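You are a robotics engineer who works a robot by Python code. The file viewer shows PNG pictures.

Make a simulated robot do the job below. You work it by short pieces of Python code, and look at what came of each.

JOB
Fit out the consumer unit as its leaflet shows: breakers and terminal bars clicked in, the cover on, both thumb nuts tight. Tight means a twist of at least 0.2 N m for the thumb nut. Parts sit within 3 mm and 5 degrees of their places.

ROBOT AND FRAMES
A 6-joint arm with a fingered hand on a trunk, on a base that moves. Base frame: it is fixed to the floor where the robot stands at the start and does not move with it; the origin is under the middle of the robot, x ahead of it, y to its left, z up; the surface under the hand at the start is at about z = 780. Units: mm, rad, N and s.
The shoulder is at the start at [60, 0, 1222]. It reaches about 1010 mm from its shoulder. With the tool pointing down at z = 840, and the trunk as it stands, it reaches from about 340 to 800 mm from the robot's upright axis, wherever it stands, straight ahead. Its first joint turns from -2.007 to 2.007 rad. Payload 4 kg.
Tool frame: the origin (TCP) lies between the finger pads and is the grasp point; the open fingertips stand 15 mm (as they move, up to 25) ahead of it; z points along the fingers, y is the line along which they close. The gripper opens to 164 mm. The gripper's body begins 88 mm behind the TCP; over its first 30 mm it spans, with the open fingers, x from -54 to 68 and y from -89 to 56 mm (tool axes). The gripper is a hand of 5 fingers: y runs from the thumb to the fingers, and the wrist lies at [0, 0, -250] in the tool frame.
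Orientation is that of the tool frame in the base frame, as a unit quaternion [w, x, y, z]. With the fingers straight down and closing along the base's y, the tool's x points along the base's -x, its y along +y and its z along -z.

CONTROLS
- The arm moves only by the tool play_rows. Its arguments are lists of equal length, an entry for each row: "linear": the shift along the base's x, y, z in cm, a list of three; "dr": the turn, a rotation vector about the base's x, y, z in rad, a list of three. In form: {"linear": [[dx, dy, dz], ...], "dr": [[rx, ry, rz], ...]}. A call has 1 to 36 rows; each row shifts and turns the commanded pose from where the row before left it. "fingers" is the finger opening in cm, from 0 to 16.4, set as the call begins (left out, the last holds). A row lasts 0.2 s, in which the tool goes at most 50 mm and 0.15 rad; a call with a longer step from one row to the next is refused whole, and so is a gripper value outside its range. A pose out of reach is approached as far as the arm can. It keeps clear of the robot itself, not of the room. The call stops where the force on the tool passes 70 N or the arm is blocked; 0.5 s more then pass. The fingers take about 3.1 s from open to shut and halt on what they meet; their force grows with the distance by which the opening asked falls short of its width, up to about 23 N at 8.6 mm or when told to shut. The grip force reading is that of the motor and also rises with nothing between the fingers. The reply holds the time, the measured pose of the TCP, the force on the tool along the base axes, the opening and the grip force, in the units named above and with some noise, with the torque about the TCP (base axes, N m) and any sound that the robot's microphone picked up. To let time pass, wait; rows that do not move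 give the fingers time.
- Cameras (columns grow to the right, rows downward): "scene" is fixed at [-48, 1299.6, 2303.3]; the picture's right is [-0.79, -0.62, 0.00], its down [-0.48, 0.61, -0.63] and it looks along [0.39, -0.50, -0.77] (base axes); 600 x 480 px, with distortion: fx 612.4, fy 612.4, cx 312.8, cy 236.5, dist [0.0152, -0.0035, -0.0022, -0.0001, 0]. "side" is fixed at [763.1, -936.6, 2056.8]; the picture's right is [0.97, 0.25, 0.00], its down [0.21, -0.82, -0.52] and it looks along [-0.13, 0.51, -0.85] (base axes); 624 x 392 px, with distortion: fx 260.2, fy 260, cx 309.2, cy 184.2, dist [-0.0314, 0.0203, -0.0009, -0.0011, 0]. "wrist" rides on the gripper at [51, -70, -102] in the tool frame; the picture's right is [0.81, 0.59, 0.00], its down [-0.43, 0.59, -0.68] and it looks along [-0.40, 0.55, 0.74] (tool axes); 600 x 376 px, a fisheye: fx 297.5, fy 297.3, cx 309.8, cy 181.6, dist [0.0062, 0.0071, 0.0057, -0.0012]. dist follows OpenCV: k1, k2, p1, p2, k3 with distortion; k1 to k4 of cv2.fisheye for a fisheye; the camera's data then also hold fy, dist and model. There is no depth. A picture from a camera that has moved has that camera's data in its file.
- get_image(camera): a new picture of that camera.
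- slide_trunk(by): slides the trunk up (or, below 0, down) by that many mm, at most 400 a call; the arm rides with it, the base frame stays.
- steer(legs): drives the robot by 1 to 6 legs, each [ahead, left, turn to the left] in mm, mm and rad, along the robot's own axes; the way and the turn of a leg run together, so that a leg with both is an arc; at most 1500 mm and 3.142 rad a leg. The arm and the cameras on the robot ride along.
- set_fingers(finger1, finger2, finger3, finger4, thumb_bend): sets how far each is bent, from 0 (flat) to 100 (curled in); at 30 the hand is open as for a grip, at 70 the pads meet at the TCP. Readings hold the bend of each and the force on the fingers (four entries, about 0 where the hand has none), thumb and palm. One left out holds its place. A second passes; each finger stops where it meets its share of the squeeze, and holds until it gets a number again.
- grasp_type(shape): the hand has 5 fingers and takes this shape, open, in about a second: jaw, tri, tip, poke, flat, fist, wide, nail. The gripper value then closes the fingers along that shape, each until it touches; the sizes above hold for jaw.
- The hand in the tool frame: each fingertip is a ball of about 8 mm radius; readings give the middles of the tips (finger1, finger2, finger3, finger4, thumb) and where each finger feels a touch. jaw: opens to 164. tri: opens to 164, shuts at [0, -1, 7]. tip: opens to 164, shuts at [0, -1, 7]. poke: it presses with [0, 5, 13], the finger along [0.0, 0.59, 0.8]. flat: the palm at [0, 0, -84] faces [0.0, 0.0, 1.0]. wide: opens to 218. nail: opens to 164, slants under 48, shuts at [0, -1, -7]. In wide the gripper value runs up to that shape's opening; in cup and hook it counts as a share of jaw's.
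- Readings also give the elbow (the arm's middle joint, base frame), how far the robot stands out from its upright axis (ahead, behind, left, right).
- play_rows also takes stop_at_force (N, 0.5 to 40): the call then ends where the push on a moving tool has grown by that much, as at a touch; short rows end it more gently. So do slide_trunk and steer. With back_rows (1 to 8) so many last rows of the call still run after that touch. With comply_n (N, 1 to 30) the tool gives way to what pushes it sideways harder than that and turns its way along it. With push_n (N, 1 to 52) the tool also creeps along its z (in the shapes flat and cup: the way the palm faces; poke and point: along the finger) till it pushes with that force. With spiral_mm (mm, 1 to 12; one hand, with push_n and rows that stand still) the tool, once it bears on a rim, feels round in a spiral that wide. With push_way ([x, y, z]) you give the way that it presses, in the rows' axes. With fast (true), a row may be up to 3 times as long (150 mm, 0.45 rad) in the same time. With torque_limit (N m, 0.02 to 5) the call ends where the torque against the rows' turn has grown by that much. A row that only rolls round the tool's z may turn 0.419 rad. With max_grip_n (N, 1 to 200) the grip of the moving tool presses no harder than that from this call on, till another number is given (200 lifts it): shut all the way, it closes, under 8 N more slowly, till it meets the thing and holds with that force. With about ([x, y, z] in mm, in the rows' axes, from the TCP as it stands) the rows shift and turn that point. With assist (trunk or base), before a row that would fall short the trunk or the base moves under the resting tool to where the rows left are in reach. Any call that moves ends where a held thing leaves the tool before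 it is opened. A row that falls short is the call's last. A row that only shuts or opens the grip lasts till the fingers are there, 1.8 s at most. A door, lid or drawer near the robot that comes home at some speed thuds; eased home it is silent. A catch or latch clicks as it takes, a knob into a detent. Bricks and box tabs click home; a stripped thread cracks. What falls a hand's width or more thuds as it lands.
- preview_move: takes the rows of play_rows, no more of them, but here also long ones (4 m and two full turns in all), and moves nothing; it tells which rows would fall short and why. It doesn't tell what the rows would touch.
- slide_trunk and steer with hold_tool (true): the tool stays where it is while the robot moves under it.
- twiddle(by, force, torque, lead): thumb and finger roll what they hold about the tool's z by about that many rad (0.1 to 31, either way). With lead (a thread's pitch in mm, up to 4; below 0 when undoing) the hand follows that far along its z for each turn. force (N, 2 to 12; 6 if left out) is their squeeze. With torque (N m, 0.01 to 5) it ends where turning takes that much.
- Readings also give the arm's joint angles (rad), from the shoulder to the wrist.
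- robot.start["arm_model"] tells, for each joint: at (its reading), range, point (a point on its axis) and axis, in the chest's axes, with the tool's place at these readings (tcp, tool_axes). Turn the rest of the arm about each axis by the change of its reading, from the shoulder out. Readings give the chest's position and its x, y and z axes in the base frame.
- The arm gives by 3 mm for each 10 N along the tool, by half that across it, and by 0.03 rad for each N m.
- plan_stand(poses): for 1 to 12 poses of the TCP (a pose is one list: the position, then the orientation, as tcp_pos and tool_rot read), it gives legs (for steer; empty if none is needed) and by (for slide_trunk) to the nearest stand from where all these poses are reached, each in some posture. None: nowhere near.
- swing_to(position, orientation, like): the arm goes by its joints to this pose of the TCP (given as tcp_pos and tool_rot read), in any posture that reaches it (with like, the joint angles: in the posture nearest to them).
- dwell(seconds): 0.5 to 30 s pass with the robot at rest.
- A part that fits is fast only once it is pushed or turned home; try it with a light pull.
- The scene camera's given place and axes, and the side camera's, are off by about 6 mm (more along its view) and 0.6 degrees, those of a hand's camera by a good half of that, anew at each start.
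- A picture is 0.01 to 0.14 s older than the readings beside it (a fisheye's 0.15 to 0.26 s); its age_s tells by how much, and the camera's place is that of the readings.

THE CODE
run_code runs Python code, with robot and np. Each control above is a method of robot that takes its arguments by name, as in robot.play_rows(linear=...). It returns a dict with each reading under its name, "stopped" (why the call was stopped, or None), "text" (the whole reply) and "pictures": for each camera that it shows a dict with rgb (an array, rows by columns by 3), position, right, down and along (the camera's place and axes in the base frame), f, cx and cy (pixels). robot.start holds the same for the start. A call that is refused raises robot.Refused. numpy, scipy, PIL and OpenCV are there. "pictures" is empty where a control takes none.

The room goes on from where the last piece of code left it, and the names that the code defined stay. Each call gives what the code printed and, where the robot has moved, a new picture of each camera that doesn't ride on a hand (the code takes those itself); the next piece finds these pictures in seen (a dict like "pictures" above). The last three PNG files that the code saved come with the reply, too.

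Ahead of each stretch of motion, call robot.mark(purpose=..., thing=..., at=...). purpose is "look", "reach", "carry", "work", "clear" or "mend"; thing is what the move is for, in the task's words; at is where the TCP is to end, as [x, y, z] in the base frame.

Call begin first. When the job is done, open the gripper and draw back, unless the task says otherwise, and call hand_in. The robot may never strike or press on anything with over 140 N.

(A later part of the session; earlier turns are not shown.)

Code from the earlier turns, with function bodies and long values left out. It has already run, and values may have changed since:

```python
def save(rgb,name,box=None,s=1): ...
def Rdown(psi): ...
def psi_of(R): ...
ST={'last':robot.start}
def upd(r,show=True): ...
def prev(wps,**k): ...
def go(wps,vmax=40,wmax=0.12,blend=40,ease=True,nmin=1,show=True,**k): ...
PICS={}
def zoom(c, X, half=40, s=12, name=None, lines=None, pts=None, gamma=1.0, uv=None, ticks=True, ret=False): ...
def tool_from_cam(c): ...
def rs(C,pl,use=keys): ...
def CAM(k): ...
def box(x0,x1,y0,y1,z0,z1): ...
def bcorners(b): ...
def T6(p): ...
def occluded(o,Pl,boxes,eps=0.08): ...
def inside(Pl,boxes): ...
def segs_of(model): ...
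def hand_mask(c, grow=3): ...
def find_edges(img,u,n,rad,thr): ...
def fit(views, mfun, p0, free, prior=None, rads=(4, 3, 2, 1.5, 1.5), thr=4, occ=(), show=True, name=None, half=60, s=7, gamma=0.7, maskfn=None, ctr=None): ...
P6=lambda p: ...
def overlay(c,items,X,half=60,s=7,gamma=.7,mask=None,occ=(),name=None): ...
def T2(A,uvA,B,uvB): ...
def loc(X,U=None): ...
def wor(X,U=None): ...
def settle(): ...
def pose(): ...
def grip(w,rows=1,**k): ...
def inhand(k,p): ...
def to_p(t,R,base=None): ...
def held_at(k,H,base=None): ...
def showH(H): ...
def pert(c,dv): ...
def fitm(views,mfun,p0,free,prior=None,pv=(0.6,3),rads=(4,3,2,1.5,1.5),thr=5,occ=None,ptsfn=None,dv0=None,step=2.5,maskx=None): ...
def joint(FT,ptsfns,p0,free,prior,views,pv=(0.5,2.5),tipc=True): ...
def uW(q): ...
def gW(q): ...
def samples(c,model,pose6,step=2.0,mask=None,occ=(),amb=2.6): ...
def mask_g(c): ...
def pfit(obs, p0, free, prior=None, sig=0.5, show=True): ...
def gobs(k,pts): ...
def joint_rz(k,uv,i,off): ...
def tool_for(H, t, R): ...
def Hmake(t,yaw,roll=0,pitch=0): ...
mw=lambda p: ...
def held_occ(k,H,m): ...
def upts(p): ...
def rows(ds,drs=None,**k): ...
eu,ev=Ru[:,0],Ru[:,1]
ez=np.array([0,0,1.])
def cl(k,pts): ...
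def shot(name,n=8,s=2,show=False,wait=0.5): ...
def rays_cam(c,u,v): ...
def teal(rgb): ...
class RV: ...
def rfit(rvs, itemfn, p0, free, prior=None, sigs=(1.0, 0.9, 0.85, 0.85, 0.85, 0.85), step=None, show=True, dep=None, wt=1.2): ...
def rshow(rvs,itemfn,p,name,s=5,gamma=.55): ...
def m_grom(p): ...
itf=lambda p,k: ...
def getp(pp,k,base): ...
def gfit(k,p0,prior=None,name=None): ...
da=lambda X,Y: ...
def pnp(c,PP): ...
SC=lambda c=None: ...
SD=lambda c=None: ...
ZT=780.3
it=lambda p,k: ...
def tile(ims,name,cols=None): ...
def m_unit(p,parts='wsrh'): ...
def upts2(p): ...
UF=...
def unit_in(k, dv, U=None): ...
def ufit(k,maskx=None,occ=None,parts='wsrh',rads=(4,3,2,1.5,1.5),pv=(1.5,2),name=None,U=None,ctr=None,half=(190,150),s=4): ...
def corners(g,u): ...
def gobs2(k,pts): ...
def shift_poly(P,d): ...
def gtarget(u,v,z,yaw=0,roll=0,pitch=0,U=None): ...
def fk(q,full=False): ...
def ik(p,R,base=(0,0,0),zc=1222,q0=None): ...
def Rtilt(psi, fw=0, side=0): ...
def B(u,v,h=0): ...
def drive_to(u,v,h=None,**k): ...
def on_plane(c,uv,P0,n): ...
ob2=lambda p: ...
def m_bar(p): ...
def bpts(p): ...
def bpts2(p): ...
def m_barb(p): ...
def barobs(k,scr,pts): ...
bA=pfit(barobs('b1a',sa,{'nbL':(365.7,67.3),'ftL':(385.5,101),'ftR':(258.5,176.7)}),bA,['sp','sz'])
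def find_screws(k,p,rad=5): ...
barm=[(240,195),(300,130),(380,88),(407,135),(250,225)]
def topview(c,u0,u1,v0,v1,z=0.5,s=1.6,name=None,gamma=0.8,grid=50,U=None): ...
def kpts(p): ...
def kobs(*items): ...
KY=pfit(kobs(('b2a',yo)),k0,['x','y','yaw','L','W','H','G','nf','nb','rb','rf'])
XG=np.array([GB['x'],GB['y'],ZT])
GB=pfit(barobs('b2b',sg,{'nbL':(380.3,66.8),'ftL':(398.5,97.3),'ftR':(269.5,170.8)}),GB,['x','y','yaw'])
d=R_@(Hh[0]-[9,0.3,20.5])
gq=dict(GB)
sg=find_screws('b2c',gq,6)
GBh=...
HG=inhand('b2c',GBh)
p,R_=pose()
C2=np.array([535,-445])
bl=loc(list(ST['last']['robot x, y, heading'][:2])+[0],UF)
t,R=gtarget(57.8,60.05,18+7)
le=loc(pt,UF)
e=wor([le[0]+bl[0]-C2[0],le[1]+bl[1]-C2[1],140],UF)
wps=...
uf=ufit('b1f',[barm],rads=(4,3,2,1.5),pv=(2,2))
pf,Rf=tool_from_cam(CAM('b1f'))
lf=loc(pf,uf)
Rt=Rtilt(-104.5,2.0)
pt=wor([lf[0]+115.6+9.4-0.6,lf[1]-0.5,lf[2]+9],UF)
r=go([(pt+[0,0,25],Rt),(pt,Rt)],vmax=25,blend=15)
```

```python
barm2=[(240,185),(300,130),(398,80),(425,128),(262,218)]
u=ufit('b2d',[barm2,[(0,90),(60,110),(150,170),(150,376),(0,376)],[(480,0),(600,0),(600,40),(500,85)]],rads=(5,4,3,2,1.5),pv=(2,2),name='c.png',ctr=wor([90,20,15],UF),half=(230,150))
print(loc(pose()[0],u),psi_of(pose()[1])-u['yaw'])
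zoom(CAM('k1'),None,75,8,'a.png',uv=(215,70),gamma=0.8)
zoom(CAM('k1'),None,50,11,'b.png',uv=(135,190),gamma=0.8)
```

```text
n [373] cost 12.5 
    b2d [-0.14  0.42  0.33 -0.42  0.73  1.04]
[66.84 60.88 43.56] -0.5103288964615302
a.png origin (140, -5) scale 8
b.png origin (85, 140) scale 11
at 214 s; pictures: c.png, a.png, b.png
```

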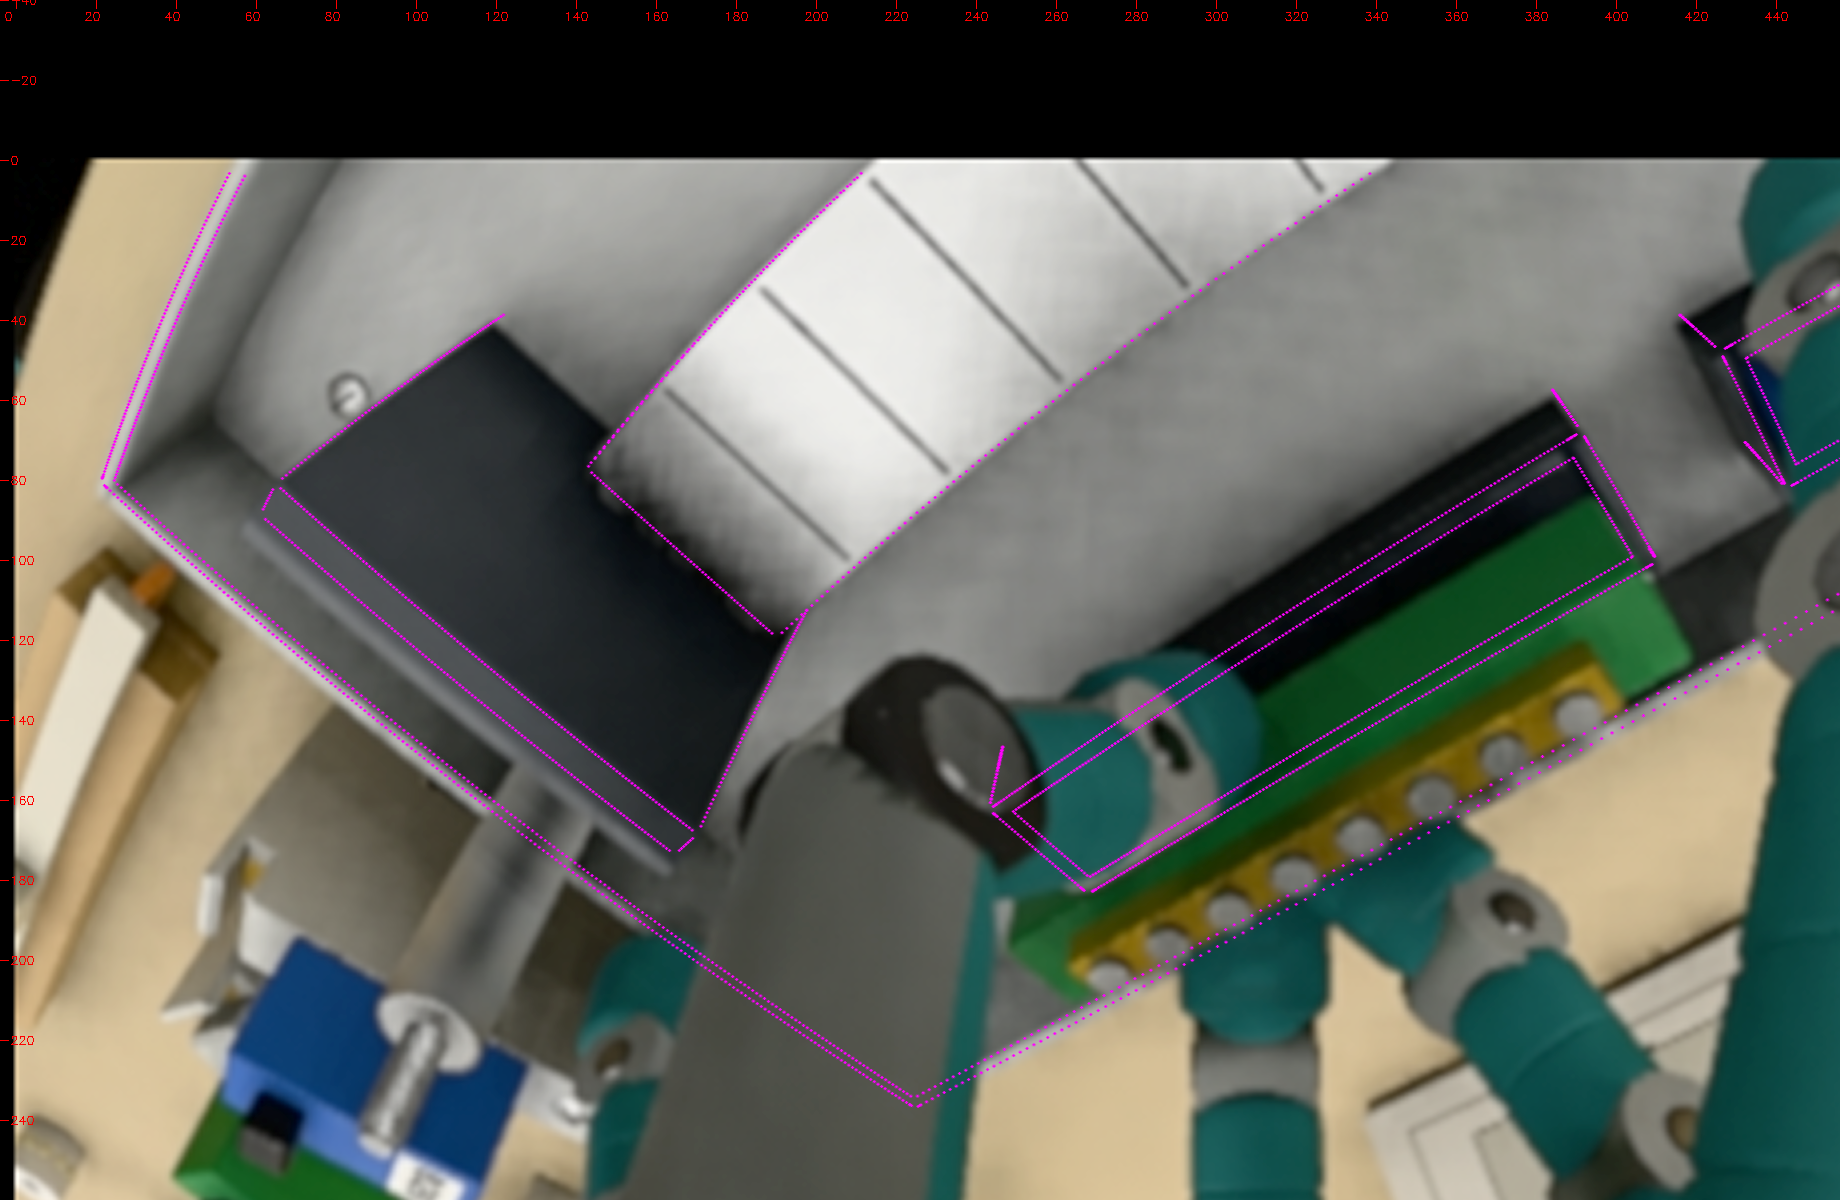

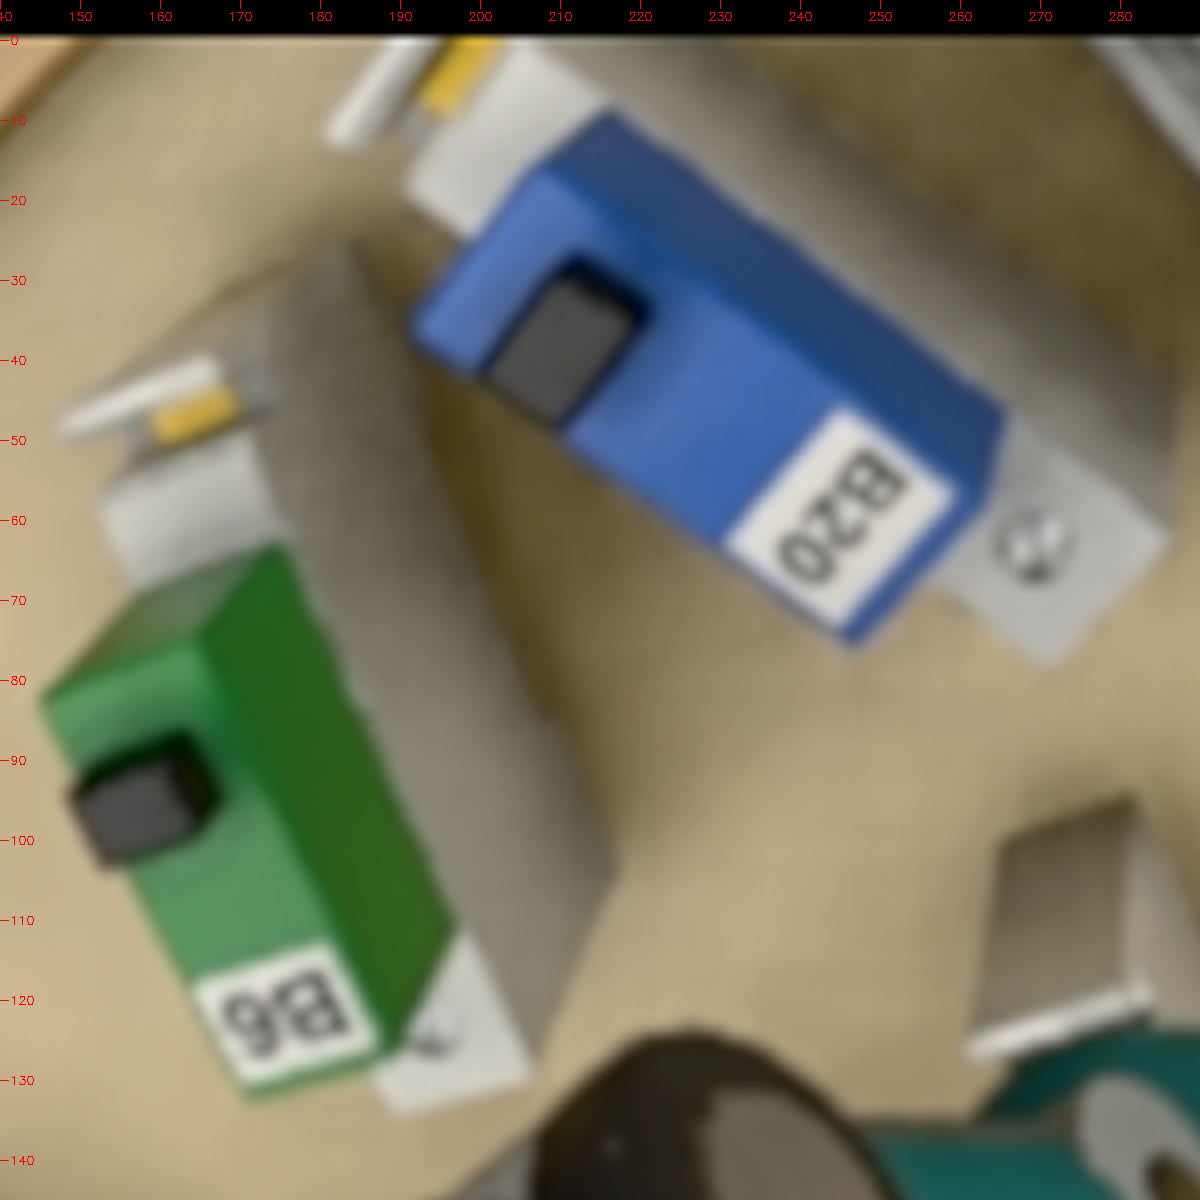

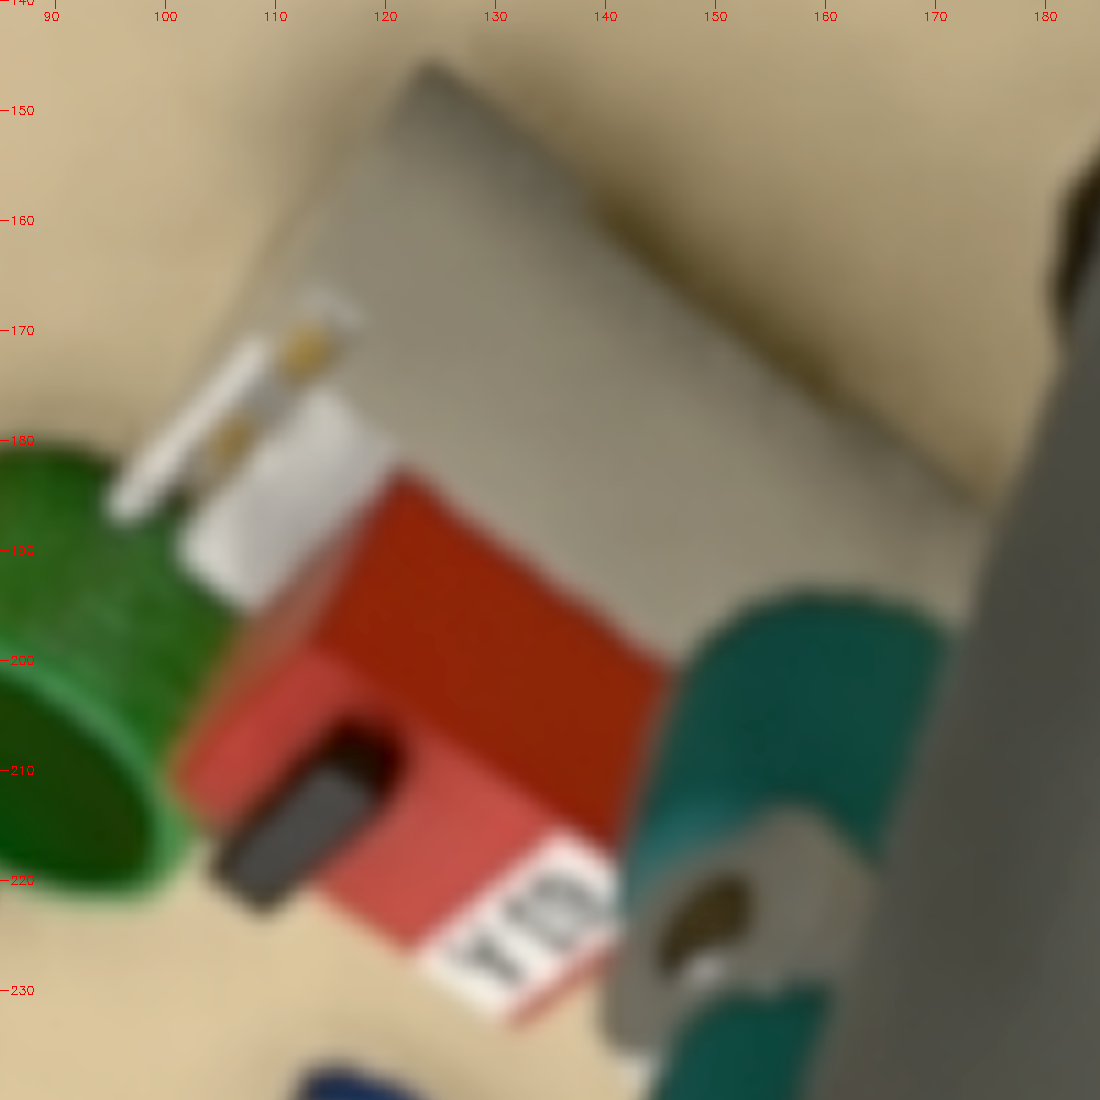

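```python
KD=dict(L=81.3,W=17.7,H=43.5,G=67.4,nf=-22.5,nb=22.5,rb=19.6,rf=-19.6)
def kinit(u_,v_,ang,W=17.7):
    X=wor([u_,v_,0.5],UF); d=dict(KD); d.update(x=X[0],y=X[1],z=ZT,yaw=UF['yaw']+ang,W=W,roll=0,pitch=0); return d
def kshow(n,p): l=loc([p['x'],p['y'],p['z']],UF); print(n,'u %.1f v %.1f ang %.1f'%(l[0],l[1],(p['yaw']-UF['yaw'])%360))
K={}
K['yellow']=KY
ob={'fnp':(216.3,8.3),'bnp':(265.8,46),'ftp':(207.3,16),'ftm':(191,37),'btp':(262.8,58.3),'btm':(246.5,76.8),'bsp':(286.3,62),'bsm':(271,78.8),'fsm':(180.5,12)}
K['blue']=pfit(kobs(('k1',ob)),kinit(185,-5,75),['x','y','yaw']); pfit(kobs(('k1',ob)),K['blue'],['x','y','yaw','L','W','H','G','nf','nb'],prior=dict(G=1,H=1))
og={'fnp':(175,62),'ftp':(164.3,75),'ftm':(144.7,82.3),'btp':(188.3,127),'btm':(171,133.3),'bnp':(197.5,110),'bsp':(206.5,129.7),'bsm':(189.3,134.3),'bbp':(217.3,103.7),'fbp':(183.5,24.5),'fsm':(146.7,48.3)}
K['greenB']=pfit(kobs(('k1',og)),kinit(252,-3,55),['x','y','yaw']); pfit(kobs(('k1',og)),K['greenB'],['x','y','yaw','L','W','H','G','nf','nb'])
orr={'fbp':(124,145.3),'fnp':(121.7,182),'ftp':(113.5,198.5),'ftm':(100,211),'fsm':(94.5,186),'btm':(131.5,234)}
K['red']=pfit(kobs(('k1',orr)),kinit(396,30,80,35.7),['x','y','yaw'])
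for n in K: kshow(n,K[n])
t,R=T6(P6(K['blue']))
for n in ['bsp','btp','ftp']: print(n,loc(t+R@kpts(K['blue'])[n],UF))
p,R_=pose(); print([loc(p+R_@f,UF).round() for f in ST['last']['fingertips']])
```

```text
pfit x=515.73(0.11) y=-122.83(0.12) yaw=-4.18(0.22) res [-0.5, -0.9, 1.3, 0.7, -0.9, -1.4, -0.7, -0.1, 1.2, -0.3, 0.0, 0.8, 0.4, 0.5, -0.5, 0.6, -0.3, 0.8]
pfit x=515.56(0.23) y=-122.73(0.28) yaw=-4.07(0.23) L=81.38(0.55) W=16.92(0.25) H=43.11(0.80) G=67.84(0.73) nf=-21.60(0.31) nb=22.08(0.31) res [0.1, 0.0, 0.4, 0.3, -0.5, -0.2, 0.4, 0.2, 0.1, -0.4, -0.3, -0.0, 0.0, 0.4, -0.1, -0.3, -0.0, 0.0]
pfit x=501.15(0.12) y=-183.64(0.14) yaw=-38.26(0.23) res [0.3, -0.7, -0.7, -0.8, -1.8, 0.0, 1.7, 0.7, -0.7, 0.2, 0.7, 1.3, 0.4, -0.3, -0.6, 0.1, 0.2, 0.4, 1.3, 0.1, -0.8, -0.4]
pfit x=501.26(0.19) y=-183.43(0.38) yaw=-38.11(0.24) L=81.08(0.45) W=16.44(0.30) H=43.66(0.68) G=67.36(0.64) nf=-21.88(0.30) nb=21.79(0.35) res [-0.0, 0.3, -0.9, 0.1, -0.5, 0.4, 0.9, -0.1, -0.1, -0.9, -0.1, 0.7, -0.0, -0.2, 0.2, -0.2, -0.1, 0.4, 0.8, 0.4, 0.0, -0.6]
pfit x=505.40(0.24) y=-337.62(0.44) yaw=-16.87(0.58) res [0.7, 0.1, -0.1, -0.3, -0.6, -0.1, -0.7, 0.6, 0.7, -0.1, 0.1, -0.0]
yellow u 842.7 v 275.6 ang 203.2
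blue u 197.8 v 3.6 ang 100.0
greenB u 260.3 v 4.4 ang 65.9
red u 408.6 v 46.3 ang 87.3
bsp [182.02  42.09  43.99]
btp [185.18  24.22  67.89]
ftp [193.01 -20.1   67.89]
[array([-23.,  33.,  37.]), array([61., 71., 37.]), array([75., 70., 38.]), array([156.,  32.,  37.]), array([67., 48., 38.])]
at 214 s; pictures: none, as the robot has not moved
```

```python
print(PICS['b1h']['state']['fingertips'],PICS['b1h']['state']['opening'])
bh=held_at('b2d',HG,GBh); sg2=find_screws('b2d',bh,6); print(np.array(sg2).tolist())
r=rows([-3*ez-0.2*ev,-3*ez]+[-1.5*ez]*5,stop_at_force=6)
shot('b2e',wait=0)
mk2=[barm2,[(0,90),(60,110),(150,170),(150,376),(0,376)],[(480,0),(600,0),(600,40),(500,85)]]
u=ufit('b2e',mk2,rads=(4,3,2,1.5),pv=(2,2))
bh=held_at('b2e',HG,GBh)
overlay('b2e',[(m_unit(u,'h'),P6(u)),(m_bar(bh),P6(bh))],wor([55,60,20],u),100,6,0.45,name='b.png')
print(loc([bh['x'],bh['y'],bh['z']],u),bh['yaw']-180-u['yaw'],loc(pose()[0],u))
```

```text
[[107.8, -35.3, -7.2], [11.0, 14.5, 6.2], [-10.7, 14.0, 5.8], [-108.7, -36.4, -6.5], [0.4, -18.3, 6.9]] 19.8
[[392.4, 140.8], [373.6, 151.3], [354.6, 160.1], [336.4, 169.6], [319.7, 179.2], [303.6, 188.2], [288.3, 197.9], [274.1, 207.0]]
t 215.6 tcp [603.7  -8.9 819.2] psi -104.5 z [ 0.03 -0.02 -1.  ] F [0.7 0.8 1.1] M [-0.14  0.09  0.03] open 12.9 grip 18.7 ff [0.0, 10.9, 10.1, 1.5, 20.3, 0.0] stop stopped in row 5: the force on the tool changed by as much as was asked; the commanded pose now lies on the row's line, as far along as the tool got
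   >> touch: [-, [7.5, 5.3, 6.1], [-6.9, 4.6, 6.9], [-90.0, -29.0, 10.7], [0.2, -9.0, 6.2]] | joints allow a turn about the tool's z of: [2.094, -3.84] | stopped in row 5: the force on the tool changed by as much as was asked; the commanded pose now lies on the row's line, as far along as the tool got
b2e rest tcp [602.76 -10.07 819.93] psi -104.68 z [ 27.2 -17.8]
n [455] cost 23.7 
    b2e [-0.11  0.06 -1.21 -0.51  2.41  3.29]
[58.89 60.58 20.2 ] -0.5934458968710459 [67.37 59.94 38.86]
at 216 s; pictures: scene, side, b.png
```

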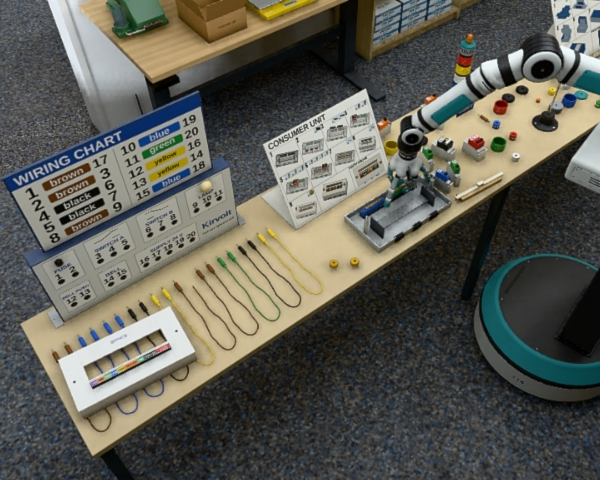

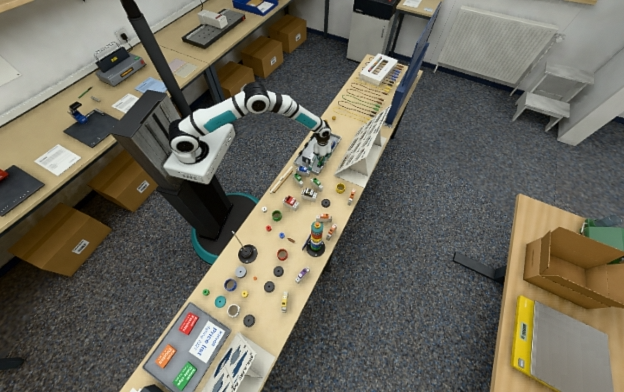

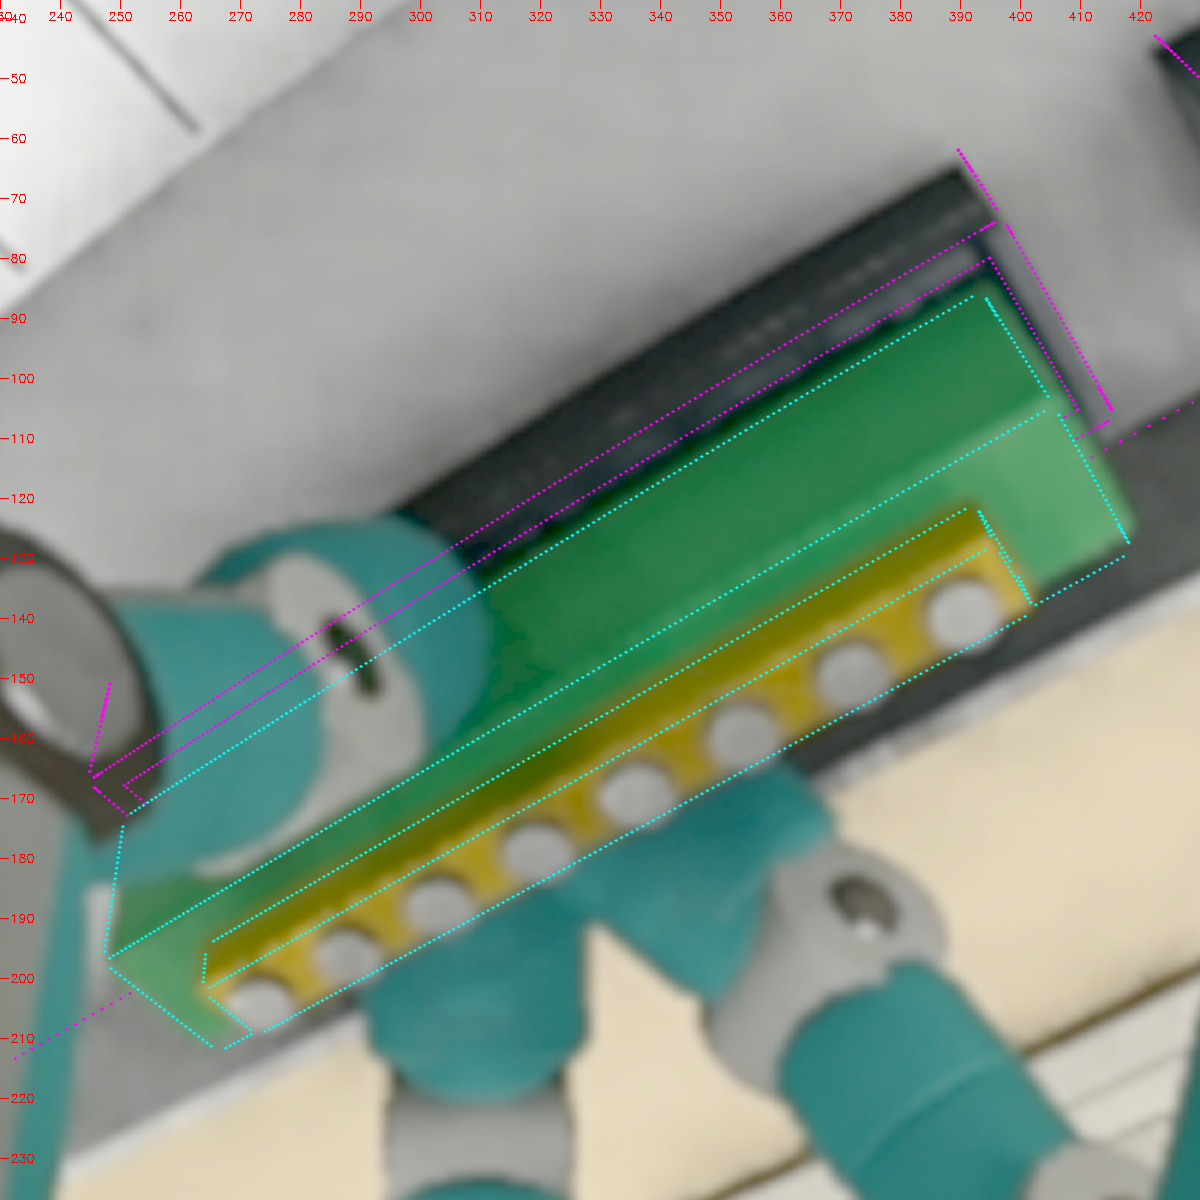

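```python
a=(-ev*np.radians(3.6)/4)
r=rows([-1.35*ez-0.25*eu+0.2*ev]*4+[-1.0*ez],[a.tolist()]*4+[[0,0,0]],stop_at_force=9)
shot('b2f',wait=0)
u=ufit('b2f',mk2,rads=(4,3,2,1.5),pv=(2,2))
t,R=gtarget(57.8,60.05,17,U=u); bh=to_p(t,R,bA)
overlay('b2f',[(m_unit(u,'h'),P6(u)),(m_bar(bh),P6(bh))],wor([55,60,20],u),100,6,0.45,name='b.png')
print(loc(pose()[0],u))
```

```text
t 216.8 tcp [603.9  -9.9 813.4] psi -104.4 z [ 0.01 -0.07 -1.  ] F [-0.8 -0.8  7.3] M [-0.07  0.04  0.  ] open 12.9 grip 18.1 ff [0.0, 16.3, 9.7, 1.4, 21.2, 0.1] stop None
   >> touch: [-, [8.0, 6.4, 7.4], [-8.6, 4.7, 5.9], [-90.4, -29.8, 10.7], [0.6, -8.6, 6.0]] | joints allow a turn about the tool's z of: [2.094, -3.84]
b2f rest tcp [604.24 -10.13 814.03] psi -104.60 z [ 18.2 -72.3]
n [444] cost 19.8 
    b2f [-0.82  0.29  0.95 -1.18  0.81  1.13]
[66.78 60.72 35.06]
at 217 s; pictures: scene, side, b.png
```

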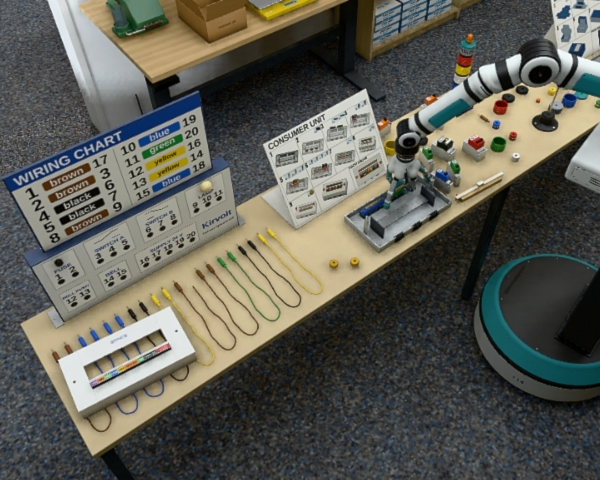

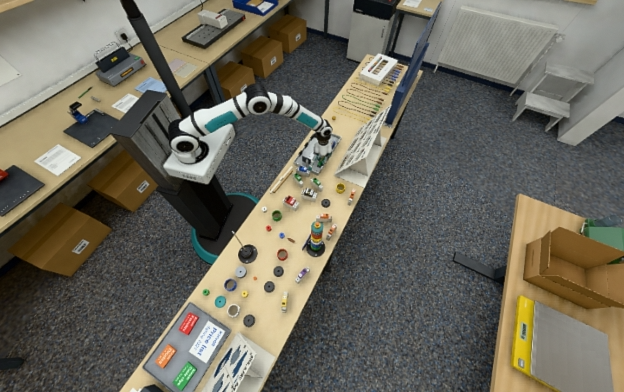

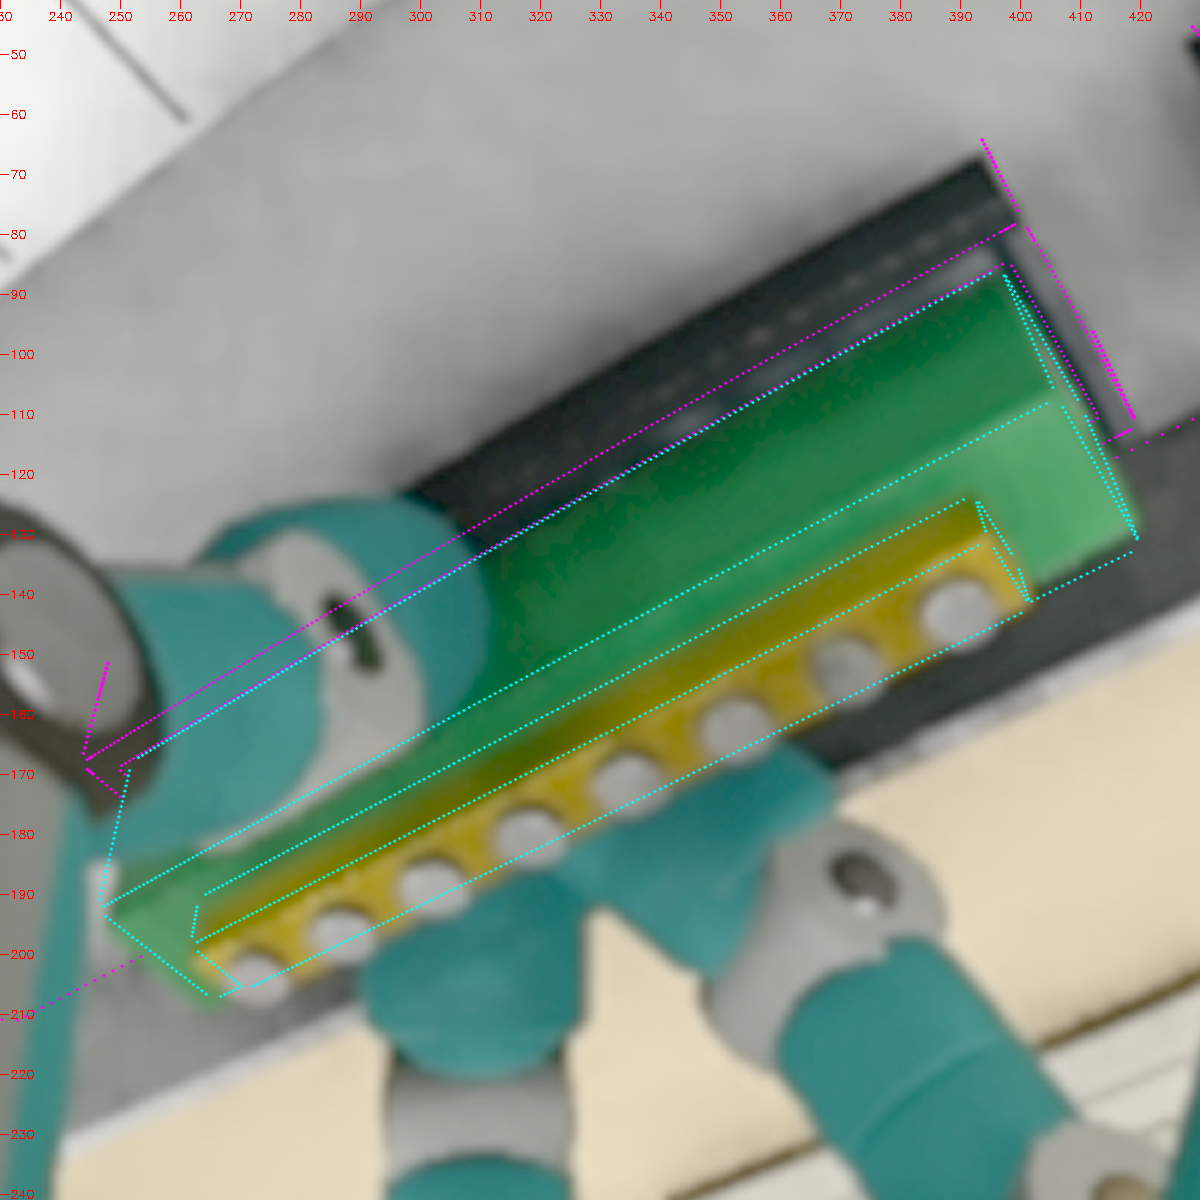

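```python
a=(ev*np.radians(3.6)/3)
r=rows([1.5*ez-0.8*ev-0.5*eu,1.0*ez-0.8*ev-1*eu,3*ez-2*eu,7*ez-2.5*eu,9*ez+1.0*ev-2*eu,5*ez+0.3*ev-0.5*eu],[[0,0,0]]*3+[a.tolist()]*3,fingers=2.0)
shot('b2g',wait=0)
u=ufit('b2g',mk2,rads=(4,3,2,1.5),pv=(2,2))
t,R=gtarget(57.8,60.05,17,U=u); bh=to_p(t,R,bA)
overlay('b2g',[(m_unit(u,'h'),P6(u)),(m_bar(bh),P6(bh))],wor([55,60,20],u),100,6,0.45,name='b.png')
print(loc(pose()[0],u))
```

```text
t 218.4 tcp [605.2  -2.3 838.1] psi -104.5 z [ 0.03 -0.01 -1.  ] F [0.5 0.2 0.7] M [0.02 0.01 0.03] open 19.5 grip 0.0 ff [0.0, 0.0, 0.1, 0.0, 0.0, 0.1] stop None
   >> joints allow a turn about the tool's z of: [2.094, -3.84]
b2g rest tcp [605.04  -1.31 837.69] psi -104.55 z [29.3 -9.6]
n [426] cost 16.3 
    b2g [-0.1   0.17  0.29  0.18  1.42  0.32]
[58.14 60.13 58.19]
at 218 s; pictures: scene, side, b.png
```

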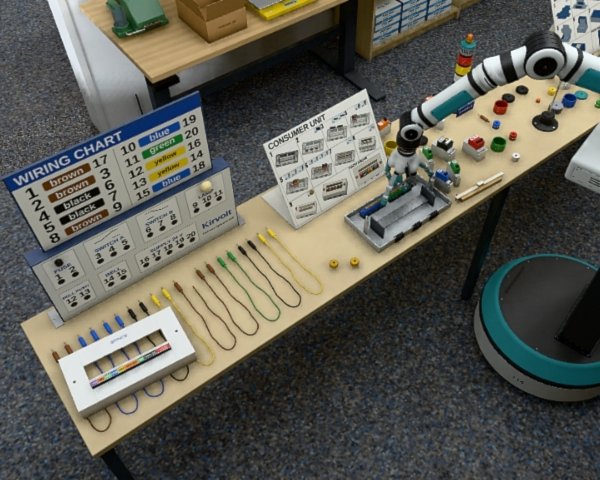

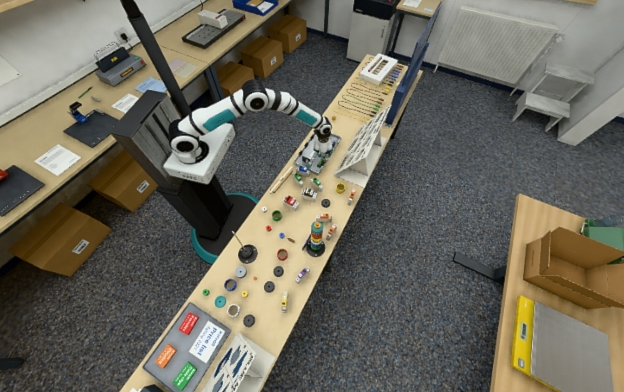

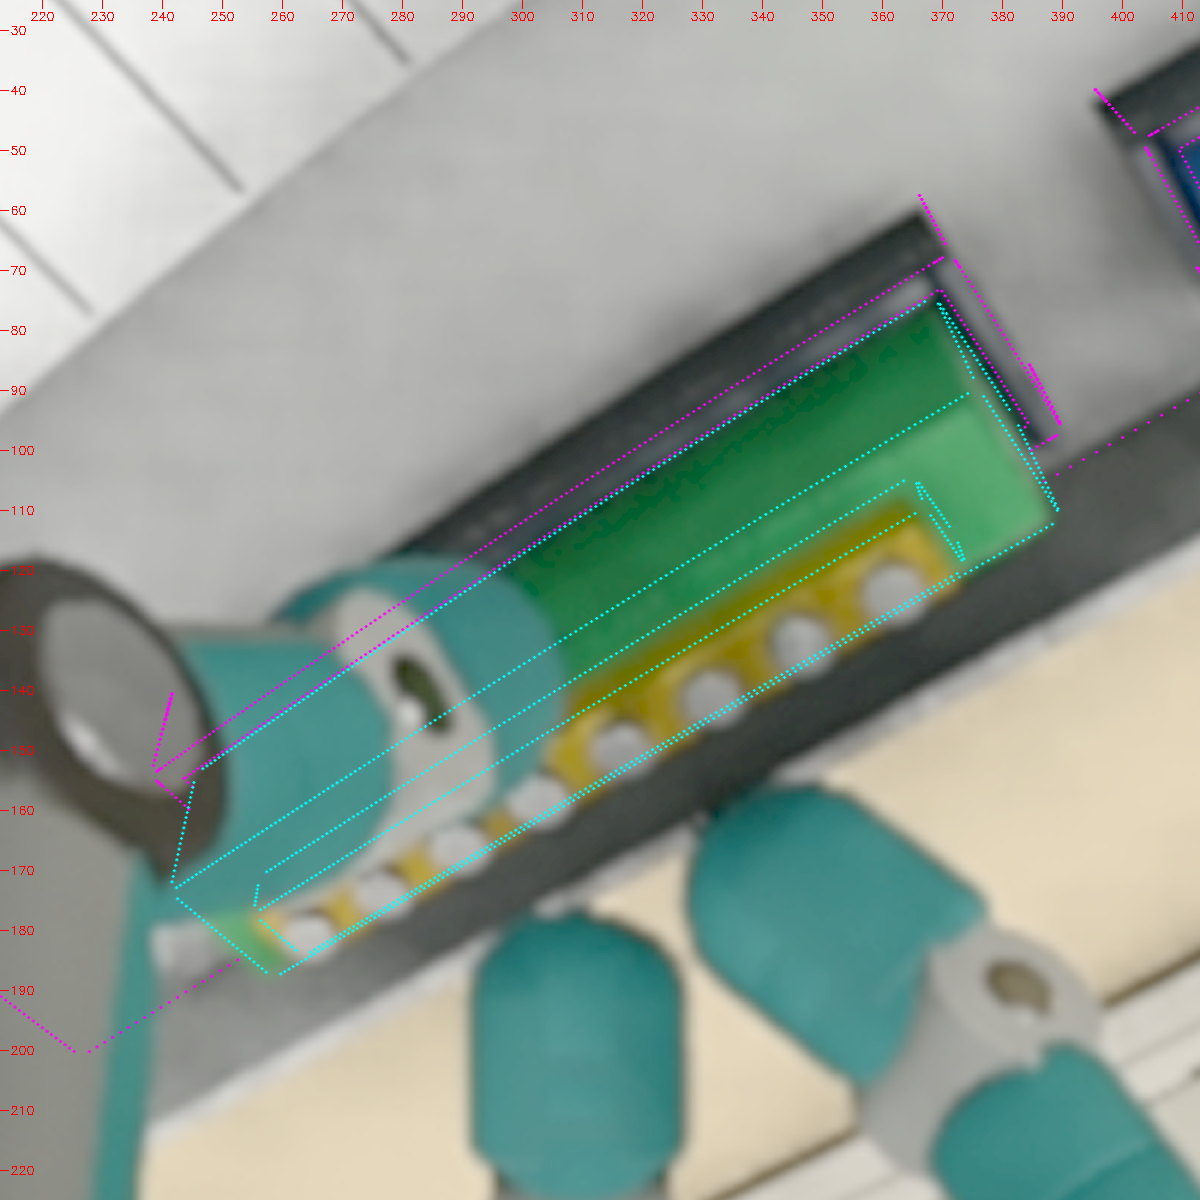

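```python
robot.mark(purpose='work', thing='click the green terminal bar into the right holder', at=(pose()[0]-[0,0,4]).tolist())
r=rows([0*ez,-1*ez],fingers=0.1)
r=rows([-2*ez]*12,stop_at_force=30)
shot('b2h',wait=0)
u=ufit('b2h',mk2,rads=(4,3,2,1.5),pv=(2,2))
t,R=gtarget(57.8,60.05,17,U=u); bh=to_p(t,R,bA)
overlay('b2h',[(m_unit(u,'h'),P6(u)),(m_bar(bh),P6(bh))],wor([55,60,20],u),100,6,0.45,name='b.png')
print(loc(pose()[0],u))
```

```text
t 219.9 tcp [605.8  -2.1 836.6] psi -104.5 z [ 0.03 -0.01 -1.  ] F [-0.7 -0.3  1.6] M [-0.01  0.    0.01] open 0.0 grip 22.6 ff [0.0, 0.1, 0.1, 0.0, 0.0, 0.1] stop None
   >> joints allow a turn about the tool's z of: [2.094, -3.84]
t 222.4 tcp [607.6   0.1 833.8] psi -104.6 z [ 0.03 -0.01 -1.  ] F [1.  1.3 4.7] M [ 0.01  0.01 -0.03] open 0.0 grip 9.8 ff [0.0, 0.0, 0.0, 0.0, 0.1, 0.0] stop stopped in row 10: the force on the tool changed by as much as was asked; the commanded pose now lies on the row's line, as far along as the tool got
   >> joints allow a turn about the tool's z of: [2.094, -3.84] | heard: snap | stopped in row 10: the force on the tool changed by as much as was asked; the commanded pose now lies on the row's line, as far along as the tool got
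b2h rest tcp [607.52   0.15 834.37] psi -104.64 z [34.1 -5.2]
n [410] cost 16.8 
    b2h [-0.3  -0.49  0.66 -0.01  1.6   0.97]
[56.81 62.11 55.21]
at 222 s; pictures: scene, side, b.png
```

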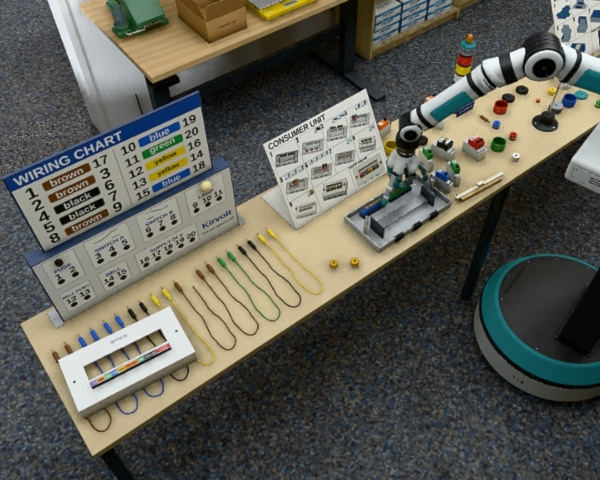

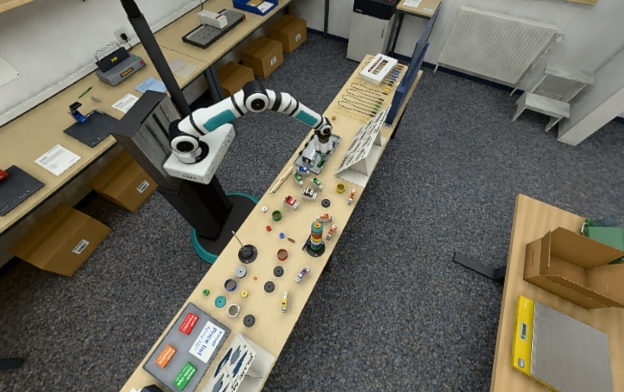

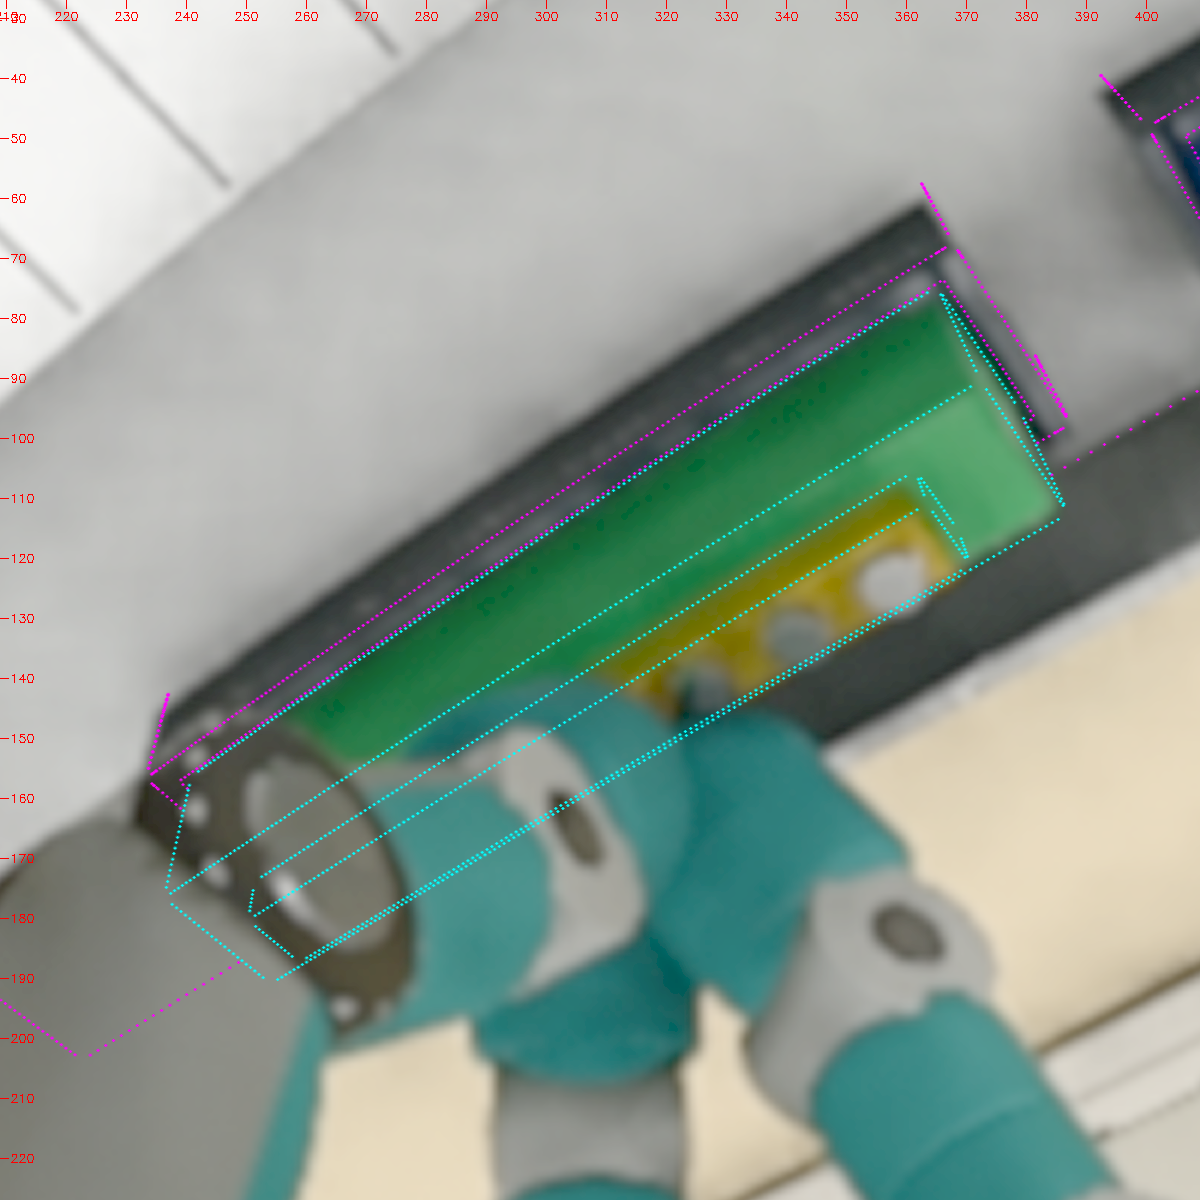

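```python
def kpose(k,y0,dz,tilt=0):
    # tool pose for the lengthwise grip: breaker centre at tool y = y0, TCP dz above the nose top
    psi=k['yaw']-90; Rt=Rtilt(psi,0,tilt); yv=Rdown(psi)[:,1]
    return np.array([k['x'],k['y'],k['z']+k['G']+dz])-y0*yv,Rt
pt,Rt=kpose(K['red'],-16,42)
robot.mark(purpose='reach', thing='red main switch', at=kpose(K['red'],-16,-2)[0].tolist())
p,R_=pose()
wps=[(p+[0,0,50],R_),(wor([150,62,130],UF),R_),(pt+[0,0,15]-40*eu,Rt),(pt,Rt)]
prev(wps)
r=go(wps,vmax=45)
r=upd(robot.set_fingers(finger1=0,finger2=63,finger3=63,finger4=0,thumb_bend=47)); print(r['fingertips'],r['bend'])
shot('r1a',show=False,wait=0); save(PICS['r1a']['rgb'],'a.png',None,3)
```

```text
12 rows: every row is in reach
fingertips at the last pose, as now bent (base frame): [[517.0, -249.0, 883.0], [526.0, -339.0, 879.0], [522.0, -350.0, 879.0], [466.0, -420.0, 883.0], [516.0, -342.0, 883.0]]
t 225.2 tcp [ 518.8 -343.   889. ] psi -106.7 z [ 0.  0. -1.] F [ 0.8 -0.5 -0.3] M [-0.03  0.05  0.01] open 0.0 grip 23.2 ff [0.1, 0.1, 0.1, 0.0, 0.1, 0.0] stop None
   >> joints allow a turn about the tool's z of: [2.618, -3.316]
t 226.6 tcp [ 519.2 -343.   889.5] psi -106.8 z [ 0.  0. -1.] F [-0.4  0.9  0.6] M [-0.06 -0.01  0.  ] open 98.0 grip 0.1 ff [0.0, 0.0, 0.1, 0.0, 0.1, 0.0] stop None
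   >> mean force: [-0.12, 0.06, -0.28]
[[112.1, -35.6, -11.5], [14.4, 19.7, 10.6], [-14.8, 20.5, 9.5], [-111.4, -36.5, -10.1], [-1.0, -40.6, 7.3]] [1.0, 60.0, 60.0, 5.0, 55.0]
r1a rest tcp [ 518.97 -343.06  888.48] psi -106.67 z [2.1 0.5]
at 227 s; pictures: scene, side, a.png
```

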